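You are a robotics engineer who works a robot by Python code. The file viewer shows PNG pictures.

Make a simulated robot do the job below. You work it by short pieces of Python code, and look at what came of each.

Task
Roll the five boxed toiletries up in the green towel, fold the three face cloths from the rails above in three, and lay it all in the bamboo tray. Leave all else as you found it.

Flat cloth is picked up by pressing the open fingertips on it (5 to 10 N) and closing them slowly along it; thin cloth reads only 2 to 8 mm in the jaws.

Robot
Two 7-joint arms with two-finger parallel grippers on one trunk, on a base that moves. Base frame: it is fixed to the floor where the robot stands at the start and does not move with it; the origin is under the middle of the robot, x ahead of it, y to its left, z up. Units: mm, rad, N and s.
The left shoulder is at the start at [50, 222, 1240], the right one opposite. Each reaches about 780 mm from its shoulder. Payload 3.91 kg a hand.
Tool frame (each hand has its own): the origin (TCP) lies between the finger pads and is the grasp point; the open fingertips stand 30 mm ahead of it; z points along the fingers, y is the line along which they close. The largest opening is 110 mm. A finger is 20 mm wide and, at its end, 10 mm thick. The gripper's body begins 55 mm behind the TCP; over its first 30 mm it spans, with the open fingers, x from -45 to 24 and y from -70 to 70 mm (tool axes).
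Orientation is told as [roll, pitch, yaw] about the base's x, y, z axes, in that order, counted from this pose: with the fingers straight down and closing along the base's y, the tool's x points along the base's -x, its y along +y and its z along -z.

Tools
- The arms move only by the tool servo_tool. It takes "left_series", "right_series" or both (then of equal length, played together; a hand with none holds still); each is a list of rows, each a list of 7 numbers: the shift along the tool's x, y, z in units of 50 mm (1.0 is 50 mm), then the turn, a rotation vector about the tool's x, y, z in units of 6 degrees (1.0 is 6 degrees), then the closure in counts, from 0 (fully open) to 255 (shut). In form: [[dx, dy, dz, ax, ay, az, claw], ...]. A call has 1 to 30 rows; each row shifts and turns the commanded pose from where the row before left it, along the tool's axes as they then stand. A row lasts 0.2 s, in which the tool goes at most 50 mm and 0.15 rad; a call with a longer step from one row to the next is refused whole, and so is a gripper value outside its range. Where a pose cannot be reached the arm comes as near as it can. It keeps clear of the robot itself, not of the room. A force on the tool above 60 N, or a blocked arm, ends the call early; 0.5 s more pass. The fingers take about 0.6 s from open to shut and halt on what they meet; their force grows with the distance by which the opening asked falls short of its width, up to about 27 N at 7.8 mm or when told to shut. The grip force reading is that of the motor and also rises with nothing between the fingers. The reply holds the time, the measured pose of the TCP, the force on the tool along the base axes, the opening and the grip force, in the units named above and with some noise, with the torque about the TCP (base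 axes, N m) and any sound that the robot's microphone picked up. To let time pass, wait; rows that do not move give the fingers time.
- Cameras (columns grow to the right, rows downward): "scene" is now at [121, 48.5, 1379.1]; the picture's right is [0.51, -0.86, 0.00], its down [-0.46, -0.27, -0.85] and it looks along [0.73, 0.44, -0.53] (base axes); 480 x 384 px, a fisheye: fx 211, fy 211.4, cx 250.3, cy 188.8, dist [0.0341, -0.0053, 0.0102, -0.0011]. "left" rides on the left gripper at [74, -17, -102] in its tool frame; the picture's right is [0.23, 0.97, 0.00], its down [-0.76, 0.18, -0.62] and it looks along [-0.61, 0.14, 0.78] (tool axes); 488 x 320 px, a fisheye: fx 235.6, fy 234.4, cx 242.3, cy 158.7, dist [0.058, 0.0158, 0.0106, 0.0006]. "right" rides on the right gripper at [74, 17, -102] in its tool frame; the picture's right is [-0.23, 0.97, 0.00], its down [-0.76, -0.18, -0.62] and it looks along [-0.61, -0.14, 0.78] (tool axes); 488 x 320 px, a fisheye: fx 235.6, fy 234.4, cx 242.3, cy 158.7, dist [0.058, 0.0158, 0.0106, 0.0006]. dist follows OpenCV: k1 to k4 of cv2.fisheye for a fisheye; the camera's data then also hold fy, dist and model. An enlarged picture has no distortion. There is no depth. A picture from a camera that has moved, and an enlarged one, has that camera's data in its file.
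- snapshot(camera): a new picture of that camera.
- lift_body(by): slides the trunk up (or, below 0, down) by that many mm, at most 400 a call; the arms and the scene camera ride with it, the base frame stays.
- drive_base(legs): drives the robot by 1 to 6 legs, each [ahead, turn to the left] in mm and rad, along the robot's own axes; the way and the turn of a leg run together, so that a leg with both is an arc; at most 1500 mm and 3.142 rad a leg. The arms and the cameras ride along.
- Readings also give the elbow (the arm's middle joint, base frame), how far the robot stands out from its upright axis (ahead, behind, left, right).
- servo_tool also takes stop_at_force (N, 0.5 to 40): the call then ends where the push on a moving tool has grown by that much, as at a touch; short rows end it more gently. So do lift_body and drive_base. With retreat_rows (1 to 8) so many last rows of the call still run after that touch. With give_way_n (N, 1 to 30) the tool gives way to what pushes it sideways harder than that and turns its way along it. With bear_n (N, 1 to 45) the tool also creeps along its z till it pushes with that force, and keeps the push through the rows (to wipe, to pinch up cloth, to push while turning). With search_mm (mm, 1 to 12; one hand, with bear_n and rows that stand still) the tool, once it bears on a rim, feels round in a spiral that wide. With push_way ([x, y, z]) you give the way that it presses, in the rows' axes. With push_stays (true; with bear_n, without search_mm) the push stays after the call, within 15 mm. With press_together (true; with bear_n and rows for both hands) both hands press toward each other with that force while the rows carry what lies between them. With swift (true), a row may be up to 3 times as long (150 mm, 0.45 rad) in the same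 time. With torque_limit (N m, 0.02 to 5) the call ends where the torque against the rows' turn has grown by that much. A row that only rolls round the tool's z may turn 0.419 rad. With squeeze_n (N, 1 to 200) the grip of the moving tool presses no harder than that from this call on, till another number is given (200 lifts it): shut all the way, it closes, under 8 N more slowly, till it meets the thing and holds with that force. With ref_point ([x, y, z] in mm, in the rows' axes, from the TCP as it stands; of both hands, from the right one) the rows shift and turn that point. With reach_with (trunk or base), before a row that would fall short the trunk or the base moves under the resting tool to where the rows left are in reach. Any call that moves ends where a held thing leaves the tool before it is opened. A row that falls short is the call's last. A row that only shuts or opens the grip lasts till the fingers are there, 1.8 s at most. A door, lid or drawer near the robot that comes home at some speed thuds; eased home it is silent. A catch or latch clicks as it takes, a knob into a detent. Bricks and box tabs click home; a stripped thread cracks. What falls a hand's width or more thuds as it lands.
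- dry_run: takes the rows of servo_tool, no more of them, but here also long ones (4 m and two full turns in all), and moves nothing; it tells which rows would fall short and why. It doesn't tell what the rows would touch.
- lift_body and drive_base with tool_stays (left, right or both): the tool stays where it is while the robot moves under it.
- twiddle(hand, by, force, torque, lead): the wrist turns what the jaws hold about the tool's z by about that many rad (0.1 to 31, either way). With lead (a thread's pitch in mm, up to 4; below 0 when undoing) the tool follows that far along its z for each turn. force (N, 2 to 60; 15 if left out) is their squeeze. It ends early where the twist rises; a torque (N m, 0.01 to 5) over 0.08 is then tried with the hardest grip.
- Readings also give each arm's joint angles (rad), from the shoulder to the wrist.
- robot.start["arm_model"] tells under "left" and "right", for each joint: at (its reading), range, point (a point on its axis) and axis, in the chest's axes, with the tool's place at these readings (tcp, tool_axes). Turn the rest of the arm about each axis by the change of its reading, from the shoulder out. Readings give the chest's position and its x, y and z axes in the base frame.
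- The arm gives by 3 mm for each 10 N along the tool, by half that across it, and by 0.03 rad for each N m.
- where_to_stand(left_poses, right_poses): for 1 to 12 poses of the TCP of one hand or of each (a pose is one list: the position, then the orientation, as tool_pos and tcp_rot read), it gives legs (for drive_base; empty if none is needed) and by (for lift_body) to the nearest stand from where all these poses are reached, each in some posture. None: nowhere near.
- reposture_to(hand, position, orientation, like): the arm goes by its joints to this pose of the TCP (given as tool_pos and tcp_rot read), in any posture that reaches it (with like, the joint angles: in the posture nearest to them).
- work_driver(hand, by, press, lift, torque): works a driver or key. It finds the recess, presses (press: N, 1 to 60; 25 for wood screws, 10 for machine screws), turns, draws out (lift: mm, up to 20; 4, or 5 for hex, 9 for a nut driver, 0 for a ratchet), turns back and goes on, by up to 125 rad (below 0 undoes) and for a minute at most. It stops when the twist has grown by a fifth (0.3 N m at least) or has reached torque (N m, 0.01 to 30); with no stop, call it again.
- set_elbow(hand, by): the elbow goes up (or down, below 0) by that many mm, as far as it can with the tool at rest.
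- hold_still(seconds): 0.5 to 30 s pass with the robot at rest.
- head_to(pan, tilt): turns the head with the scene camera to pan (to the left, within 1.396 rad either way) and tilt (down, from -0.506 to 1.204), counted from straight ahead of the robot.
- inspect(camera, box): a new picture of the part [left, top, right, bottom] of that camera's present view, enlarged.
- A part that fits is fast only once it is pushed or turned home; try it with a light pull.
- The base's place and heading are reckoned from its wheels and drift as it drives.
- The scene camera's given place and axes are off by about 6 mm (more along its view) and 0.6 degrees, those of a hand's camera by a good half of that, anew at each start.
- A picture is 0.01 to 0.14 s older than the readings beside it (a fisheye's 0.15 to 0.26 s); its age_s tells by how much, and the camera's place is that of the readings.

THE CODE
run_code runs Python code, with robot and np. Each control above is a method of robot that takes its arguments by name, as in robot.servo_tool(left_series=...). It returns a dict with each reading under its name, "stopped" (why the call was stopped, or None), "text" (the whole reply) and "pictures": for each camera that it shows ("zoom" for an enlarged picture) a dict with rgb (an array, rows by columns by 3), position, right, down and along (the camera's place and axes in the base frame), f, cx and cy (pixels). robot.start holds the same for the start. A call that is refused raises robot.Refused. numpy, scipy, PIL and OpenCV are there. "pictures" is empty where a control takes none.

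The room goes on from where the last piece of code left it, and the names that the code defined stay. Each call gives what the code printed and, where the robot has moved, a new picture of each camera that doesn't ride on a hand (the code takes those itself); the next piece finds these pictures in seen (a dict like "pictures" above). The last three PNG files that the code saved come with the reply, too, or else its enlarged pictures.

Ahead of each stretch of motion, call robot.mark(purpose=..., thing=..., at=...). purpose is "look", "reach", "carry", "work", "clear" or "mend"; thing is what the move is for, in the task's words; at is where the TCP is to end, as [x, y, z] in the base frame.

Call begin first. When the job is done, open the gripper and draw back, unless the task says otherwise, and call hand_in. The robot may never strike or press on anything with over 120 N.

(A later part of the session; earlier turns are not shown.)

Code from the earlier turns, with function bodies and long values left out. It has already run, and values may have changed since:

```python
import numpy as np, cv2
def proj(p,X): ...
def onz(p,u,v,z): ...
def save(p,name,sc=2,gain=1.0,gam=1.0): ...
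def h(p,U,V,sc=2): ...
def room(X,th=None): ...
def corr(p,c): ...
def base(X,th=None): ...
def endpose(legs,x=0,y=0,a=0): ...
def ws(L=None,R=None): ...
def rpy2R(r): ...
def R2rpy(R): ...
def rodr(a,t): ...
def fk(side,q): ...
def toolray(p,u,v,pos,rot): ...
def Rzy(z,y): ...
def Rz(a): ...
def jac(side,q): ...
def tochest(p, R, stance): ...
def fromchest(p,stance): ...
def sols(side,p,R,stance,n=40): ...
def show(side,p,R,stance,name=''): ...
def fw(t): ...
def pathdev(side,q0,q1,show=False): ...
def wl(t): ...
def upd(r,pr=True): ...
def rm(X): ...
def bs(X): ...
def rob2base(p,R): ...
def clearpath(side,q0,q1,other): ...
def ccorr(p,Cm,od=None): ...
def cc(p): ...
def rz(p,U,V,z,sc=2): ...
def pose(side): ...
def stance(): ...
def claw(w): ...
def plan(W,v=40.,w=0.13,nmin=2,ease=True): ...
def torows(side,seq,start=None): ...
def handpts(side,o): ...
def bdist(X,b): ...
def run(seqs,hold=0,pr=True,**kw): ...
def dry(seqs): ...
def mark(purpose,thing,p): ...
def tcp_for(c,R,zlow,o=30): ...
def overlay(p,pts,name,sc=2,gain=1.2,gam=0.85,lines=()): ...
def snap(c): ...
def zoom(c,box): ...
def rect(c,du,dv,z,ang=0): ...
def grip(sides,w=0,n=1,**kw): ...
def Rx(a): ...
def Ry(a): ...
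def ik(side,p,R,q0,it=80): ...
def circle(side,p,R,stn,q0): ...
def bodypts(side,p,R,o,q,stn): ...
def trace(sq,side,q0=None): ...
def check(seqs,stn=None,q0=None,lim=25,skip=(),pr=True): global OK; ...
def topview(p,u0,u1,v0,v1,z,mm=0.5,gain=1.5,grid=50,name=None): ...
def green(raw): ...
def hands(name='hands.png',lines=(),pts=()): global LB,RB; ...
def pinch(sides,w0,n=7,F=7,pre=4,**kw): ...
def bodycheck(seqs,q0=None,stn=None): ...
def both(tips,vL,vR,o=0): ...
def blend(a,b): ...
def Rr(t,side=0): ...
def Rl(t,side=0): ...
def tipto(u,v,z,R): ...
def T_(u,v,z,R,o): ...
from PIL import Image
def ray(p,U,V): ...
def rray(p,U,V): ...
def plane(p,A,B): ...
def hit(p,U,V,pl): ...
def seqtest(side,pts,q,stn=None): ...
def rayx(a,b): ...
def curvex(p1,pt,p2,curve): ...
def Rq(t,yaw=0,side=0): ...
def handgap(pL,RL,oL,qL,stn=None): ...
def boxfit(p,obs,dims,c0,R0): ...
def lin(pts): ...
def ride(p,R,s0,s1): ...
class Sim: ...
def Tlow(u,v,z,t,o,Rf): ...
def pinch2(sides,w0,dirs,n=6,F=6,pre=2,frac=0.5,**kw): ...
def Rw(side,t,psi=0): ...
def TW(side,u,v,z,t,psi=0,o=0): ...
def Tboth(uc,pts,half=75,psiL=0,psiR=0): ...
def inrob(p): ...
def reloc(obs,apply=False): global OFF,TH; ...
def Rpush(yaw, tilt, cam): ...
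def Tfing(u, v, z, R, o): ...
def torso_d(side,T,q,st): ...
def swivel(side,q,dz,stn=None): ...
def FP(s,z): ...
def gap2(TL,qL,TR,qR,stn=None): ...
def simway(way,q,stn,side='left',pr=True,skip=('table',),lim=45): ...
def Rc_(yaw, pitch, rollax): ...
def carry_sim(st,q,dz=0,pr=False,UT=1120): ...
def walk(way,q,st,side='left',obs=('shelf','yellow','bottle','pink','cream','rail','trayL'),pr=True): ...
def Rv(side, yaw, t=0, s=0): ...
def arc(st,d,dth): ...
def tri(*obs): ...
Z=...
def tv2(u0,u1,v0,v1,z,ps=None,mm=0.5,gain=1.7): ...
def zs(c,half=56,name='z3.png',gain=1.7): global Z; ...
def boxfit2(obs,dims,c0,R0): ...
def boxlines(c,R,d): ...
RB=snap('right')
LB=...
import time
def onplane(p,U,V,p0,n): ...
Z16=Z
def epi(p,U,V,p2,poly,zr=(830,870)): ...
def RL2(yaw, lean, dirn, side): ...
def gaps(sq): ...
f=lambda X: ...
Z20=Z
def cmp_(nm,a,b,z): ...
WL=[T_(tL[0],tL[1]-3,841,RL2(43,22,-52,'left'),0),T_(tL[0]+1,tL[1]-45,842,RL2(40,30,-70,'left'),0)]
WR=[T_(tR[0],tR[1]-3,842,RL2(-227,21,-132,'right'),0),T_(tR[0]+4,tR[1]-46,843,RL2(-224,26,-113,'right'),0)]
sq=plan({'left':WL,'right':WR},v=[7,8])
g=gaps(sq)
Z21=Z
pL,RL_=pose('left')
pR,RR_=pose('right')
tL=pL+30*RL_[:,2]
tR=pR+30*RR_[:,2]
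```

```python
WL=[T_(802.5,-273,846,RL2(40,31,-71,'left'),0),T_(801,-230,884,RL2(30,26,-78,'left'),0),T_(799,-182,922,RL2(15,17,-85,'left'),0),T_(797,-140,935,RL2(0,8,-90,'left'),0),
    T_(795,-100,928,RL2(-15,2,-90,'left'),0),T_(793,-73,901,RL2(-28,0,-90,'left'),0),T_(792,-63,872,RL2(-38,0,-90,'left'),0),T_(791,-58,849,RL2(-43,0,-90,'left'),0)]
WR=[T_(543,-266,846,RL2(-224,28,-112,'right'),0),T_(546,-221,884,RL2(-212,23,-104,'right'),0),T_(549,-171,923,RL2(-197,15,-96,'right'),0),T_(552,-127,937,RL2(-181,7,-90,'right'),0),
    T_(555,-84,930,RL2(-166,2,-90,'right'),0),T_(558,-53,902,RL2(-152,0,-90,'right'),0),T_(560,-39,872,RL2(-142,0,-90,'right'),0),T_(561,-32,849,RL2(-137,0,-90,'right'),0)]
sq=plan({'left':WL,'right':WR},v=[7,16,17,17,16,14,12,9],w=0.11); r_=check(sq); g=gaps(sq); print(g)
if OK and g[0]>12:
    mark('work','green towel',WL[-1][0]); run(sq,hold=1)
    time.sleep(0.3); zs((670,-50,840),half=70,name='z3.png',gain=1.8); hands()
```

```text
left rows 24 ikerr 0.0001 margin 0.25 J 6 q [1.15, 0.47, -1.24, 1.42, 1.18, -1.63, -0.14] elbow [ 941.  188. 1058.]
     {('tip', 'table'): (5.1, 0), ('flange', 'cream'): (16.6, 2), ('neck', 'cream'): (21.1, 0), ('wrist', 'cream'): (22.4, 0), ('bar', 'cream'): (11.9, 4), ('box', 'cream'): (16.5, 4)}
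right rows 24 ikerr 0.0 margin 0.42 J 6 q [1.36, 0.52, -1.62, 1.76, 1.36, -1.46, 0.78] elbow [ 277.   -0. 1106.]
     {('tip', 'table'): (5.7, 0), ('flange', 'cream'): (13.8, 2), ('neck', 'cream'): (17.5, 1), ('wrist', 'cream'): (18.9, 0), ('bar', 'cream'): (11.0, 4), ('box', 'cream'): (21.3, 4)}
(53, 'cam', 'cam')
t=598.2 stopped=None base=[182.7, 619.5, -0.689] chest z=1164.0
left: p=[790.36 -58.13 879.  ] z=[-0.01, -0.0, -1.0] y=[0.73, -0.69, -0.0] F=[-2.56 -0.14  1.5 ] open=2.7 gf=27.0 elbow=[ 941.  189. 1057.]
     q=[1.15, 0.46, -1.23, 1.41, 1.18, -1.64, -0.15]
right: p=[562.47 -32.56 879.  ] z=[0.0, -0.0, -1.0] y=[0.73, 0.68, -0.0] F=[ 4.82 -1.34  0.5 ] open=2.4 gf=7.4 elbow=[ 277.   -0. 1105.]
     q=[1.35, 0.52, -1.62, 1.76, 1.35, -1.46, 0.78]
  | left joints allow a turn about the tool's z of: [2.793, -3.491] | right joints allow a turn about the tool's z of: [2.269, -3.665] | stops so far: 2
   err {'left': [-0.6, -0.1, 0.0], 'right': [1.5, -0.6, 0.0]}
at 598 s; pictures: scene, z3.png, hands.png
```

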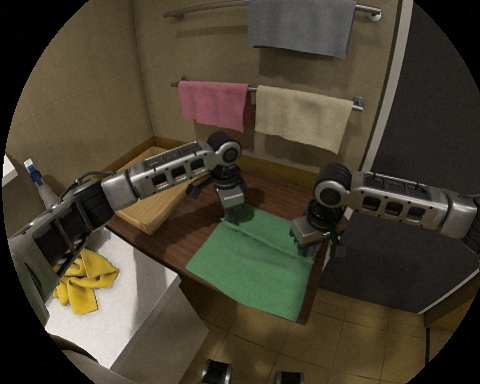

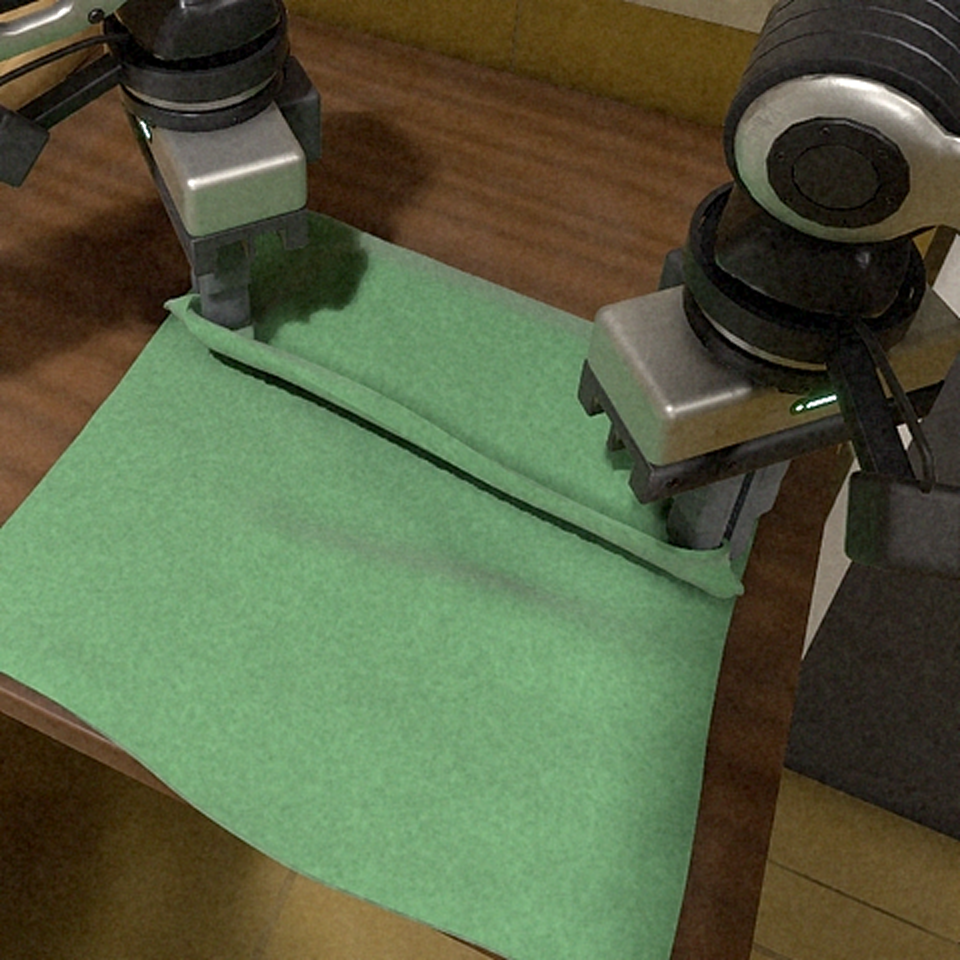

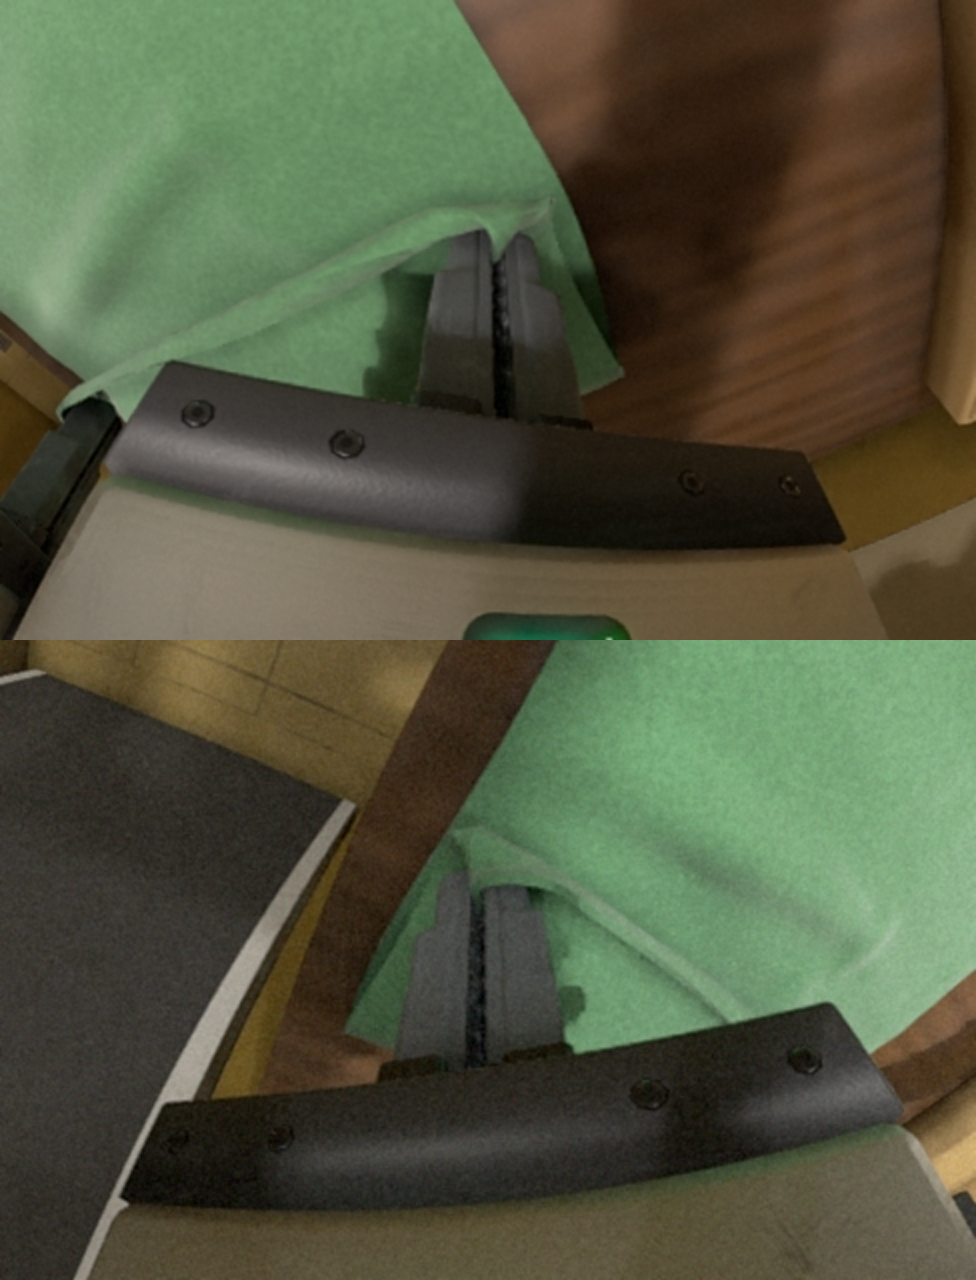

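```python
pL,RL_=pose('left'); pR,RR_=pose('right'); tL=pL+30*RL_[:,2]; tR=pR+30*RR_[:,2]
run({'left':[T_(tL[0]-1,tL[1]+1,845,RL_,0),T_(tL[0]-2,tL[1]+2,843,RL_,0),T_(tL[0]-2,tL[1]+2,843,RL_,16),T_(tL[0]-2,tL[1]+2,844,RL_,20)],
     'right':[T_(tR[0]+1,tR[1]+1,845,RR_,0),T_(tR[0]+2,tR[1]+2,843,RR_,0),T_(tR[0]+2,tR[1]+2,843,RR_,16),T_(tR[0]+2,tR[1]+2,844,RR_,20)]},pr=False)
RLv=Rv('left',-92,0,0); RRv=Rv('right',-92,0,0)
WL=[T_(tL[0]-2,tL[1]+1,882,RL_,24),T_(788,20,897,Rv('left',-68,0,0),28),T_(786,92,880,RLv,28),T_(786,101,858,RLv,28)]
WR=[T_(tR[0]+2,tR[1]+1,882,RR_,24),T_(574,35,897,Rv('right',-114,0,0),28),T_(584,95,880,RRv,28),T_(585,104,858,RRv,28)]
sq=plan({'left':WL,'right':WR},v=[16,32,30,14]); r_=check(sq); g=gaps(sq); print(g)
print(bodycheck if False else '')
if OK and g[0]>12:
    mark('reach','green towel',tipto(786,103,833,RLv)); run(sq,hold=1)
    time.sleep(0.3); zs((680,0,840),half=80,name='z3.png',gain=1.8); hands()
```

```text
left rows 13 ikerr 0.0 margin 0.26 J 6 q [1.04, 0.84, -1.29, 2.15, 1.22, -1.65, -0.63] elbow [1014.  278. 1062.]
     {('tip', 'table'): (22.2, 0), ('elbow', 'shelf'): (20.8, 9)}
right rows 13 ikerr 0.0 margin 0.39 J 4 q [1.36, 0.37, -1.7, 2.12, 1.3, -1.5, 0.49] elbow [ 319.   -5. 1103.]
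     {('tip', 'table'): (22.4, 0)}
(109, 'wrist', 'wrist')

t=602.5 stopped=None base=[182.7, 619.5, -0.689] chest z=1164.9
left: p=[785.77 101.5  888.5 ] z=[-0.0, -0.0, -1.0] y=[-0.04, -1.0, 0.0] F=[-0.16 -0.74  1.7 ] open=28.9 gf=0.2 elbow=[1015.  279. 1063.]
     q=[1.04, 0.84, -1.29, 2.15, 1.21, -1.64, -0.63]
right: p=[585.86 103.96 886.8 ] z=[-0.0, -0.01, -1.0] y=[0.04, 1.0, -0.01] F=[-1.21  0.37  0.9 ] open=27.5 gf=0.0 elbow=[ 321.   -6. 1107.]
     q=[1.38, 0.37, -1.72, 2.11, 1.3, -1.49, 0.5]
  | left joints allow a turn about the tool's z of: [2.443, -3.84] | right joints allow a turn about the tool's z of: [2.618, -3.491] | stops so far: 2
   err {'left': [-0.2, 0.5, 0.5], 'right': [0.9, -0.0, -1.2]}
at 603 s; pictures: scene, z3.png, hands.png
```

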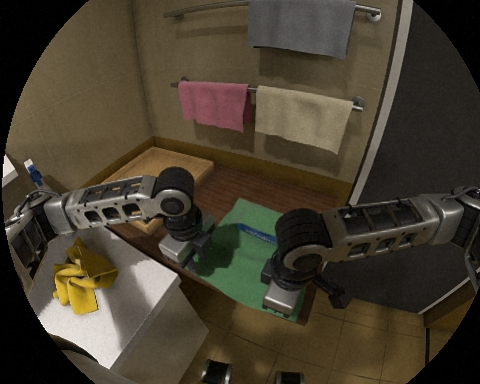

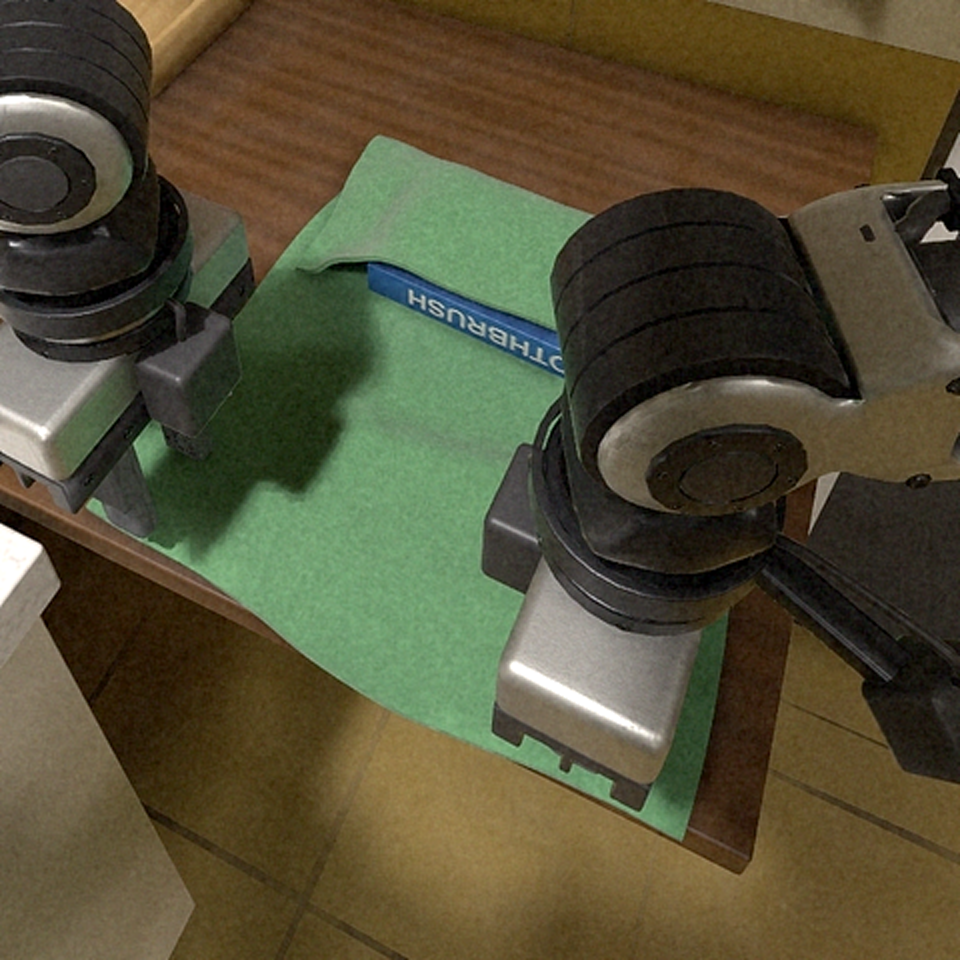

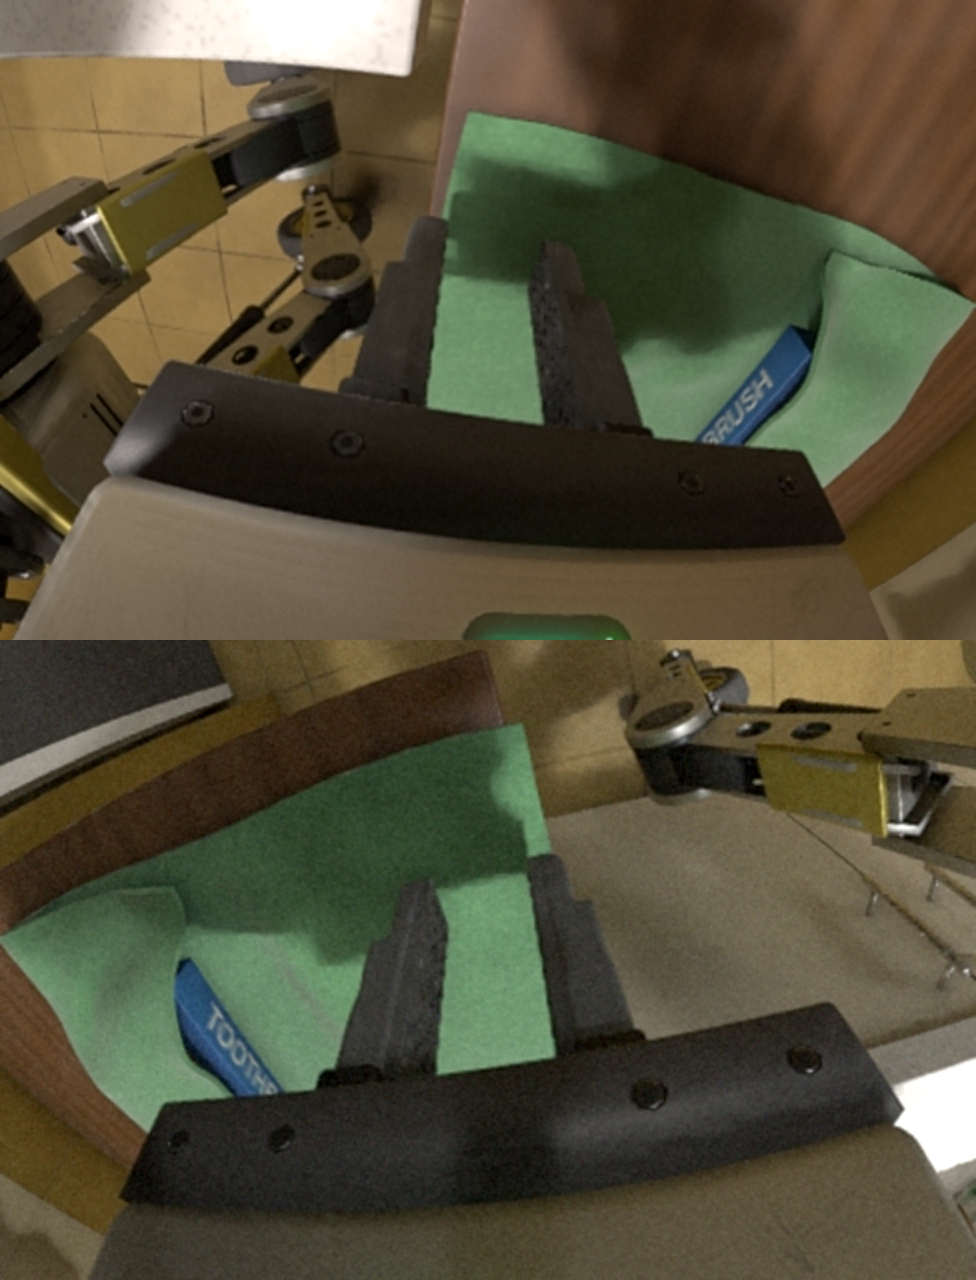

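```python
Z22=Z
print('brush bottom near',rz(Z22,369,290,833).round(1),rz(Z22,560,375,833).round(1),'hand',rz(LB,791,325,833).round(1),rz(RB,191,319,833).round(1))
print('far boundary z=850',[rz(Z22,U,V,850).round(1).tolist() for U,V in [(378,135),(430,157),(500,178),(585,212)]])
print('far boundary hand z=850',[rz(RB,U,V,850).round(1).tolist() for U,V in [(0,298),(60,385),(100,450),(145,485)]],[rz(LB,U,V,850).round(1).tolist() for U,V in [(972,302),(925,370),(880,440),(828,483)]])
print('inner corners',rz(LB,830,252,838).round(1),rz(RB,178,248,838).round(1))
print('near edge L',[rz(LB,U,V,832).round(1).tolist() for U,V in [(469,112),(446,215)]],'table',[rz(LB,U,V,830).round(1).tolist() for U,V in [(466,10),(432,210)]])
print('near edge R',[rz(RB,U,V,832).round(1).tolist() for U,V in [(522,83),(550,210)]],'table',[rz(RB,U,V,830).round(1).tolist() for U,V in [(487,10),(501,85)]])
print('near edge scene',[rz(Z22,U,V,832).round(1).tolist() for U,V in [(200,575),(280,637),(380,705),(500,757),(683,841)]])
```

```text
brush bottom near [763.1 -51.6 833. ] [648.6 -43.4 833. ] hand [760.9 -54.3 833. ] [594.8 -40.8 833. ]
far boundary z=850 [[806.9, -151.4, 850.0], [769.2, -146.9, 850.0], [723.6, -148.0, 850.0], [668.8, -142.7, 850.0]]
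far boundary hand z=850 [[542.9, -132.4, 850.0], [602.0, -147.6, 850.0], [658.6, -173.9, 850.0], [698.9, -168.6, 850.0]] [[806.7, -145.0, 850.0], [759.7, -153.2, 850.0], [698.6, -173.8, 850.0], [650.0, -166.7, 850.0]]
inner corners [804.5 -44.7 838. ] [558.6 -17.2 838. ]
near edge L [[821.7, 114.1, 832.0], [782.2, 115.9, 832.0]] table [[854.1, 120.8, 830.0], [782.4, 121.3, 830.0]]
near edge R [[541.6, 128.6, 832.0], [588.2, 128.1, 832.0]] table [[516.9, 123.9, 830.0], [541.0, 122.0, 830.0]]
near edge scene [[759.1, 119.8, 832.0], [713.9, 127.6, 832.0], [664.1, 133.4, 832.0], [613.7, 130.5, 832.0], [542.5, 127.9, 832.0]]
at 603 s; pictures: none, as the robot has not moved
```

```python
sq=plan({'left':[T_(786,96.5,843,RLv,28),T_(786,96,834.5,RLv,28)],'right':[T_(585,102,843,RRv,28),T_(585,101.5,834.5,RRv,28)]},v=10); check(sq)
if OK:
    run(sq,pr=False)
    r=pinch2(['left','right'],28,{'left':(0,-1,0),'right':(0,-1,0)},n=6,F=7,pre=4,frac=0.3)
    time.sleep(0.3); hands()
```

```text
left rows 4 ikerr 0.0001 margin 0.37 J 6 q [1.01, 0.83, -1.33, 2.1, 1.16, -1.6, -0.65] elbow [1010.  278. 1054.]
     {('tip', 'table'): (4.5, 3)}
right rows 4 ikerr 0.0001 margin 0.41 J 4 q [1.34, 0.37, -1.75, 2.08, 1.25, -1.45, 0.48] elbow [ 319.   -3. 1095.]
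     {('tip', 'table'): (4.5, 3)}
t=606.4 stopped=None base=[182.7, 619.5, -0.689] chest z=1164.9
left: p=[785.41  89.61 861.6 ] z=[-0.0, -0.0, -1.0] y=[-0.04, -1.0, 0.0] F=[1.13 3.49 5.9 ] open=4.6 gf=3.4 elbow=[1007.  275. 1052.]
     q=[1.01, 0.81, -1.32, 2.06, 1.15, -1.6, -0.67]
right: p=[585.29  95.91 862.9 ] z=[0.01, 0.0, -1.0] y=[0.03, 1.0, 0.0] F=[0.96 3.25 6.7 ] open=4.6 gf=3.3 elbow=[ 316.   -3. 1094.]
     q=[1.33, 0.39, -1.75, 2.06, 1.25, -1.44, 0.45]
  | left joints allow a turn about the tool's z of: [2.443, -3.84] | right joints allow a turn about the tool's z of: [2.793, -3.491] | stops so far: 2
at 607 s; pictures: scene, hands.png
```

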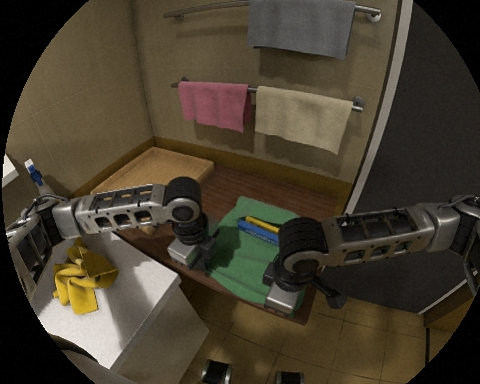

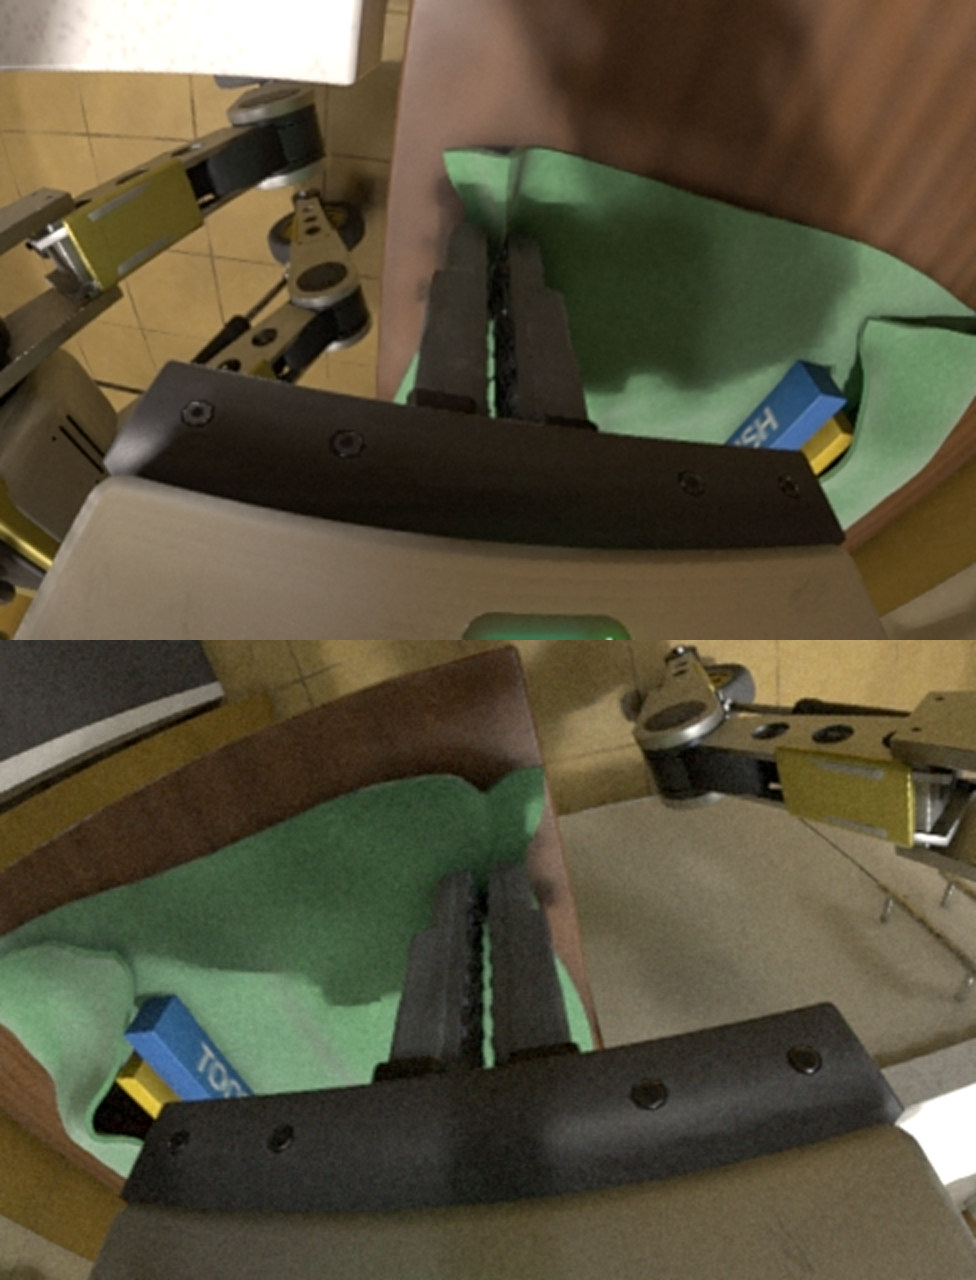

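```python
zs((700,-95,850),half=48,name='z3.png',gain=1.8); Z23=Z
Zr=zoom('right',[0,130,130,260]); overlay(Zr,[],'a.png',gain=2.0)
Zl=zoom('left',[358,140,488,270]); overlay(Zl,[],'b.png',gain=2.0)
```

```text
at 612 s; pictures: z3.png, a.png, b.png
```

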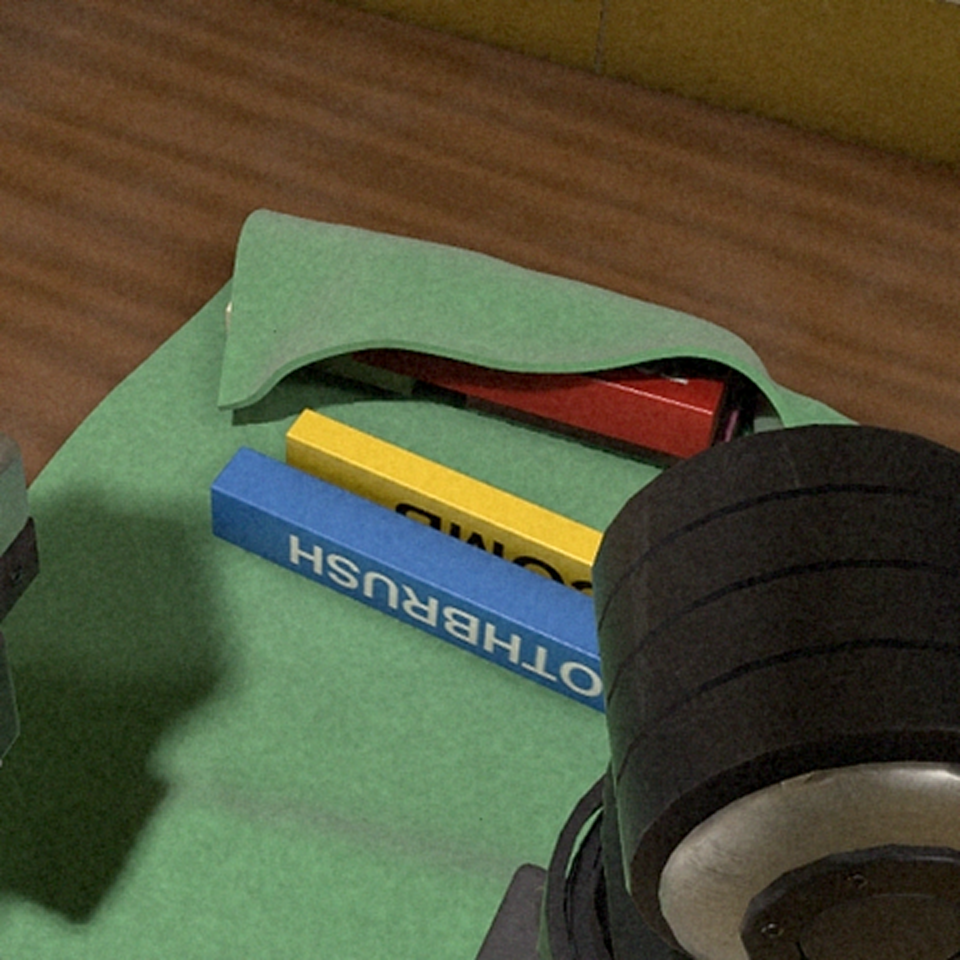

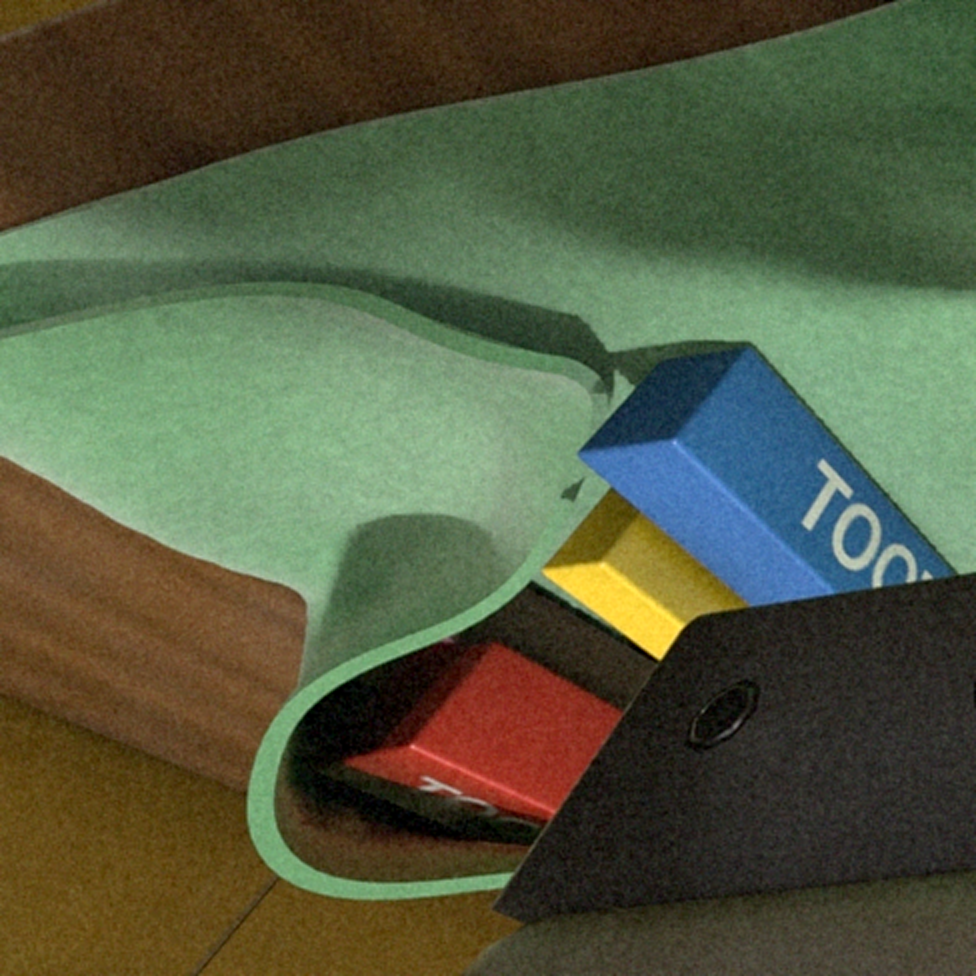

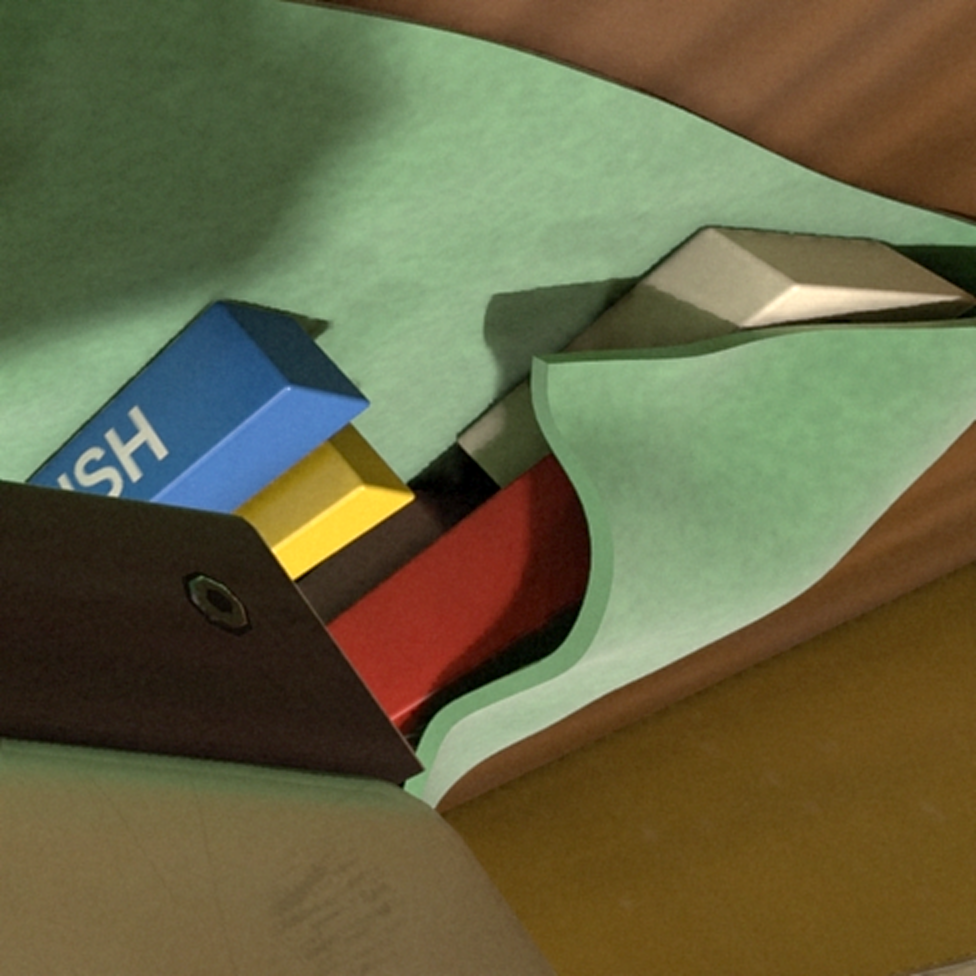

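```python
print('paste -u near top',tri((Z23,714,416),(Zr,410,748)),'bottom',rz(Zr,495,643,846.5).round(1))
print('brush -u near top',rz(Zr,676,440,854).round(1),'+u',rz(Z23,211,487,854).round(1),'comb far top',rz(Z23,308,409,861.5).round(1),rz(Zr,543,572,861.5).round(1))
print('soap +u near bottom',rz(Zl,712,227,833).round(1),'top',rz(Zl,797,285,845).round(1),'-u near bottom',rz(Zl,457,441,833).round(1))
print('fold top',[rz(Z23,U,V,860).round(1).tolist() for U,V in [(262,210),(460,250),(720,330)]])
time.sleep(2.0)
zs((700,-95,850),half=48,name='z3.png',gain=1.8); Z24=Z
```

```text
paste -u near top (array([ 636.9, -117.8,  876.9]), np.float64(1.9)) bottom [ 647.8 -143.   846.5]
brush -u near top [596.6 -42.9 854. ] +u [763.2 -51.6 854. ] comb far top [747.9 -83.9 861.5] [613.5 -80.8 861.5]
soap +u near bottom [ 793.8 -128.9  833. ] top [ 791.8 -134.2  845. ] -u near bottom [ 732.1 -133.2  833. ]
fold top [[798.7, -157.9, 860.0], [733.3, -167.2, 860.0], [648.5, -167.1, 860.0]]
at 616 s; pictures: z3.png
```

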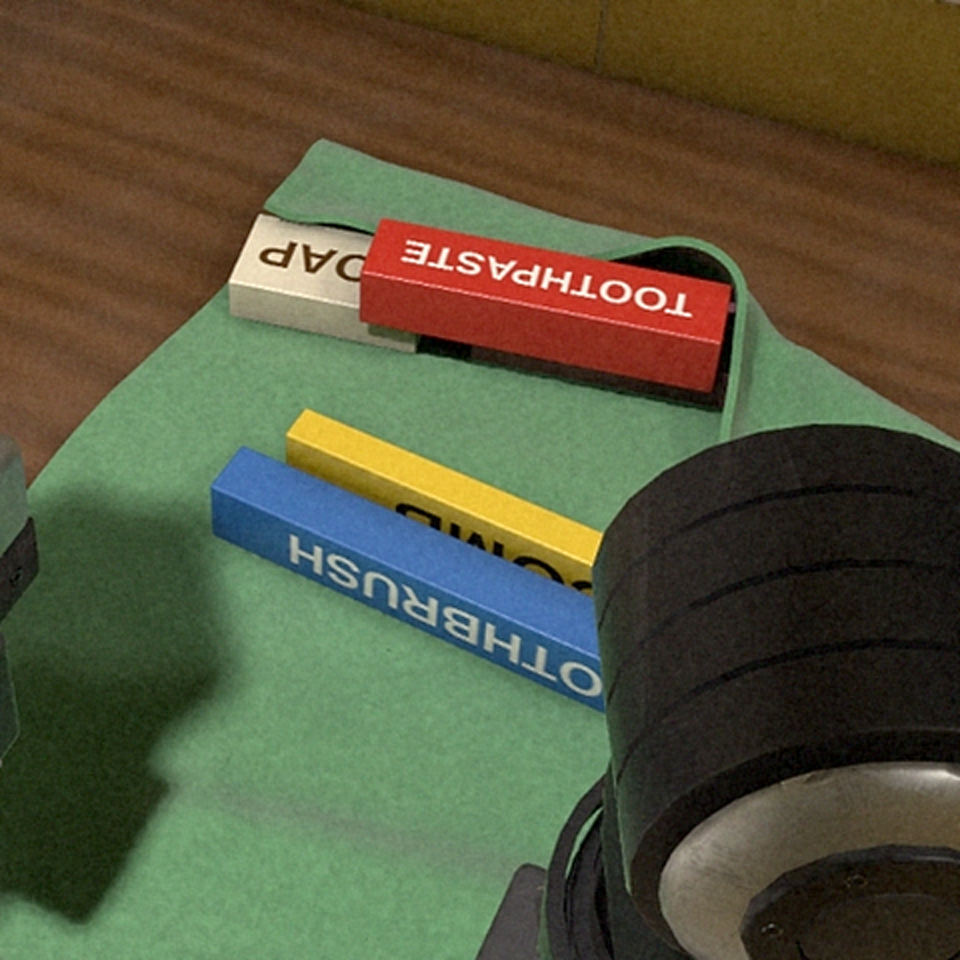

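```python
pL,RL_=pose('left'); pR,RR_=pose('right')
mark('work','green towel',pL+np.array([0,0,14]))
r=run({'left':[(pL+np.array([0,0,z]),RL_,0) for z in (6,13,16)],'right':[(pR+np.array([0,0,z]),RR_,0) for z in (6,13,16)]})
uv=proj(cc(snap('scene')),bs(np.array([700,-130,850.])))[0]; bx=[uv[0]-48,uv[1]-48,uv[0]+48,uv[1]+48]
Za=zoom('scene',bx); time.sleep(1.5); Zb=zoom('scene',bx)
Image.fromarray(np.hstack([overlay(Za,[],None,gain=1.8),overlay(Zb,[],None,gain=1.8)])).save('a.png')
```

```text
t=616.7 stopped=None base=[182.7, 619.5, -0.689] chest z=1165.0
left: p=[785.94  88.98 874.7 ] z=[-0.0, -0.0, -1.0] y=[-0.04, -1.0, 0.0] F=[ 0.24  0.69 -2.2 ] open=4.3 gf=3.4 elbow=[1009.  273. 1057.]
     q=[1.03, 0.81, -1.31, 2.08, 1.18, -1.62, -0.66]
right: p=[584.86  93.76 875.9 ] z=[0.01, 0.0, -1.0] y=[0.04, 1.0, 0.0] F=[-0.39  1.01 -1.7 ] open=2.2 gf=26.9 elbow=[ 315.   -5. 1101.]
     q=[1.35, 0.39, -1.72, 2.08, 1.28, -1.46, 0.45]
  | left joints allow a turn about the tool's z of: [2.443, -3.84] | right joints allow a turn about the tool's z of: [2.793, -3.491] | stops so far: 2
   err {'left': [0.5, -0.6, -2.9], 'right': [-0.4, -2.2, -3.0]}
at 618 s; pictures: scene, a.png
```

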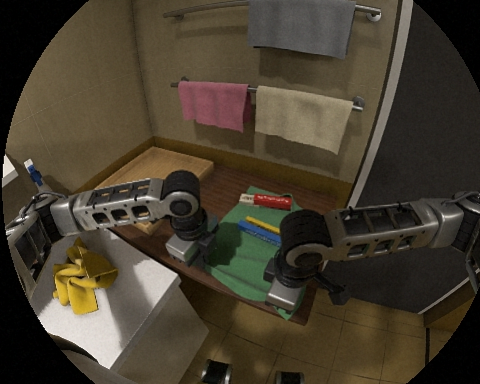

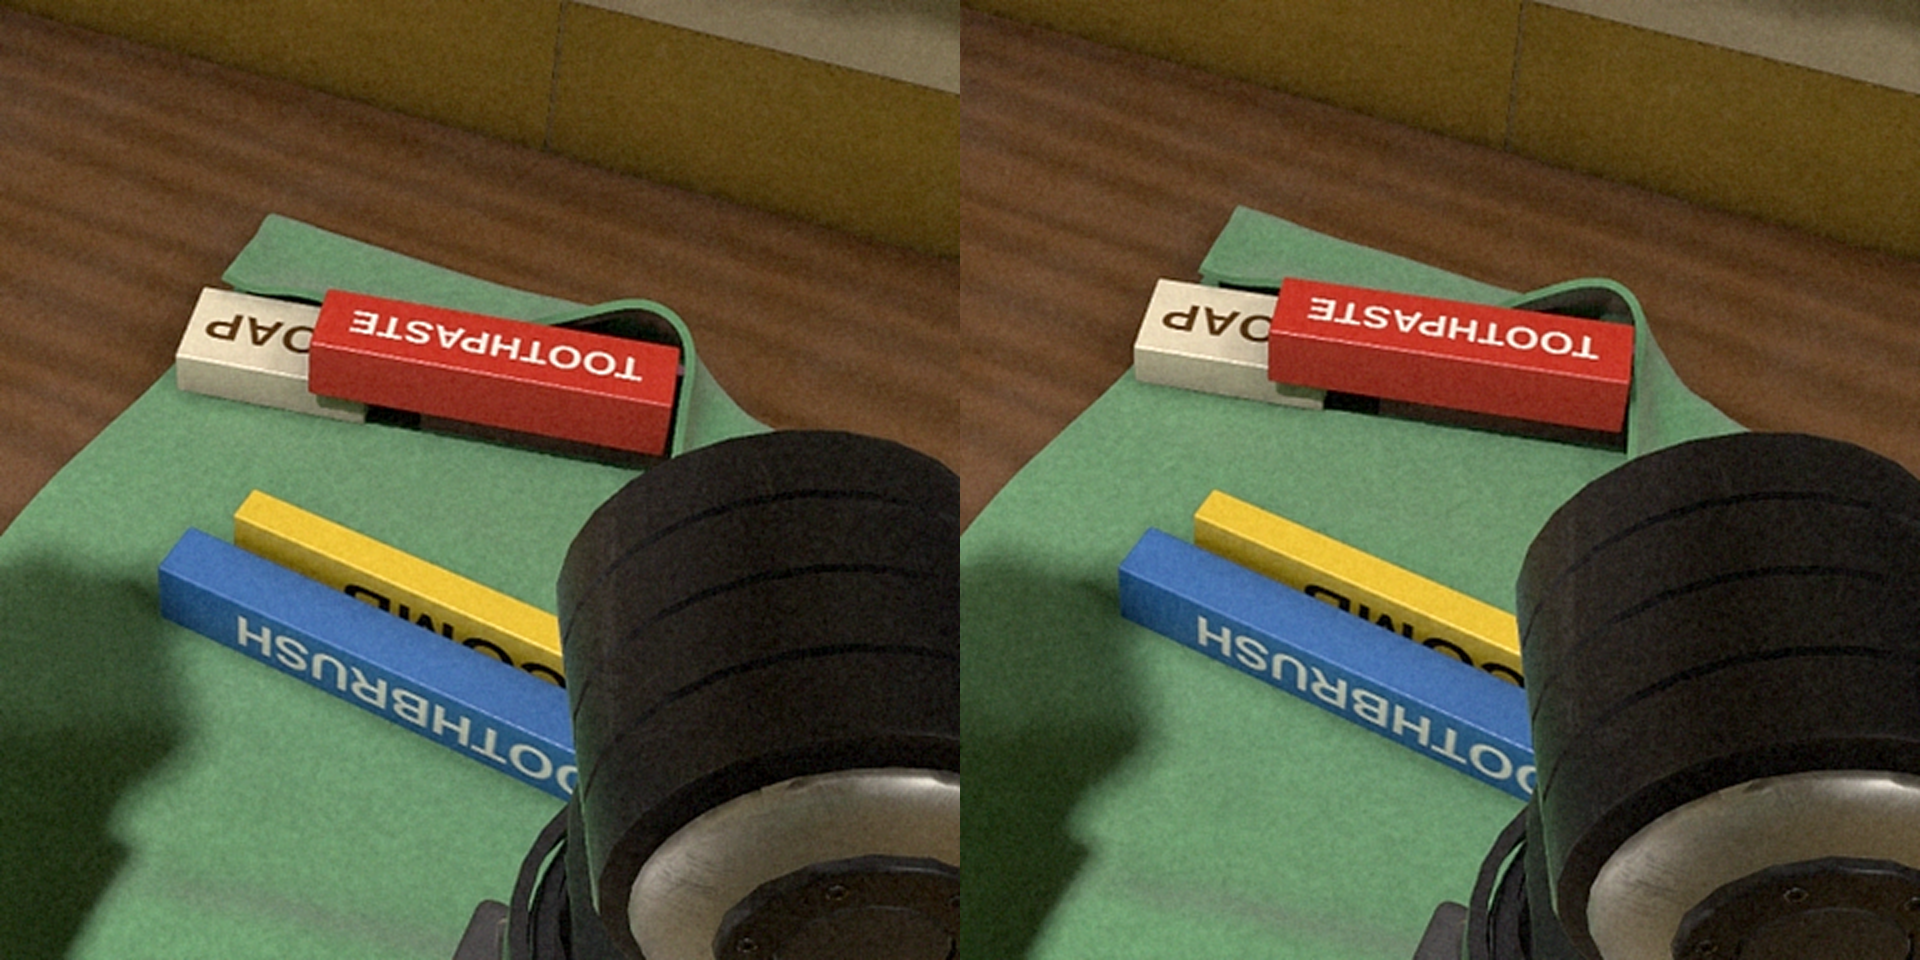

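```python
pL,RL_=pose('left'); pR,RR_=pose('right')
sq=plan({'left':[(pL+np.array([0,75,-4]),RL_,0)],'right':[(pR+np.array([0,75,-4]),RR_,0)]},v=14); r_=check(sq)
def watch(c,half=48,dt=1.5,name='a.png'):
    global Za,Zb
    uv=proj(cc(snap('scene')),bs(np.array(c,float)))[0]; bx=[uv[0]-half,uv[1]-half,uv[0]+half,uv[1]+half]
    Za=zoom('scene',bx); time.sleep(dt); Zb=zoom('scene',bx)
    Image.fromarray(np.hstack([overlay(Za,[],None,gain=1.8),overlay(Zb,[],None,gain=1.8)])).save(name)
if OK:
    mark('mend','green towel',sq['left'][-1][0]); run(sq)
    r=grip(['left'],0,1,squeeze_n=200); upd(r)
    watch((700,-80,850),dt=1.2)
```

```text
left rows 7 ikerr 0.0 margin 0.16 J 4 q [0.94, 0.98, -1.34, 2.36, 1.12, -1.6, -0.54] elbow [1030.  319. 1061.]
     {('tip', 'table'): (12.3, 3)}
right rows 7 ikerr 0.0 margin 0.29 J 4 q [1.3, 0.26, -1.77, 2.22, 1.2, -1.52, 0.72] elbow [ 350.    1. 1083.]
     {('tip', 'table'): (14.1, 2)}
t=620.3 stopped=None base=[182.7, 619.5, -0.689] chest z=1165.0
left: p=[786.03 163.79 871.  ] z=[-0.0, 0.0, -1.0] y=[-0.04, -1.0, -0.0] F=[-0.28 -0.91  0.2 ] open=4.3 gf=3.4 elbow=[1029.  320. 1060.]
     q=[0.94, 0.98, -1.33, 2.35, 1.13, -1.6, -0.55]
right: p=[584.56 168.71 871.6 ] z=[0.01, 0.0, -1.0] y=[0.04, 1.0, 0.0] F=[ 1.63 -0.3  -0.5 ] open=2.2 gf=26.6 elbow=[ 350.    1. 1080.]
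     q=[1.29, 0.27, -1.76, 2.23, 1.19, -1.52, 0.72]
  | left joints allow a turn about the tool's z of: [2.443, -3.665] | right joints allow a turn about the tool's z of: [2.443, -3.84] | stops so far: 2
   err {'left': [0.1, -0.2, 0.3], 'right': [-0.3, -0.0, -0.3]}
t=620.6 stopped=None base=[182.7, 619.5, -0.689] chest z=1165.0
left: p=[786.   163.57 871.  ] z=[-0.0, 0.0, -1.0] y=[-0.04, -1.0, -0.0] F=[-0.44 -0.79  0.2 ] open=4.3 gf=2.8 elbow=[1029.  320. 1060.]
     q=[0.94, 0.97, -1.33, 2.35, 1.13, -1.6, -0.55]
right: p=[584.7  168.74 871.8 ] z=[0.01, 0.0, -1.0] y=[0.04, 1.0, 0.0] F=[ 1.43 -0.4  -0.7 ] open=2.2 gf=26.9 elbow=[ 350.    1. 1080.]
     q=[1.29, 0.27, -1.76, 2.23, 1.19, -1.53, 0.72]
  | left joints allow a turn about the tool's z of: [2.443, -3.665] | stops so far: 2
at 622 s; pictures: scene, a.png
```

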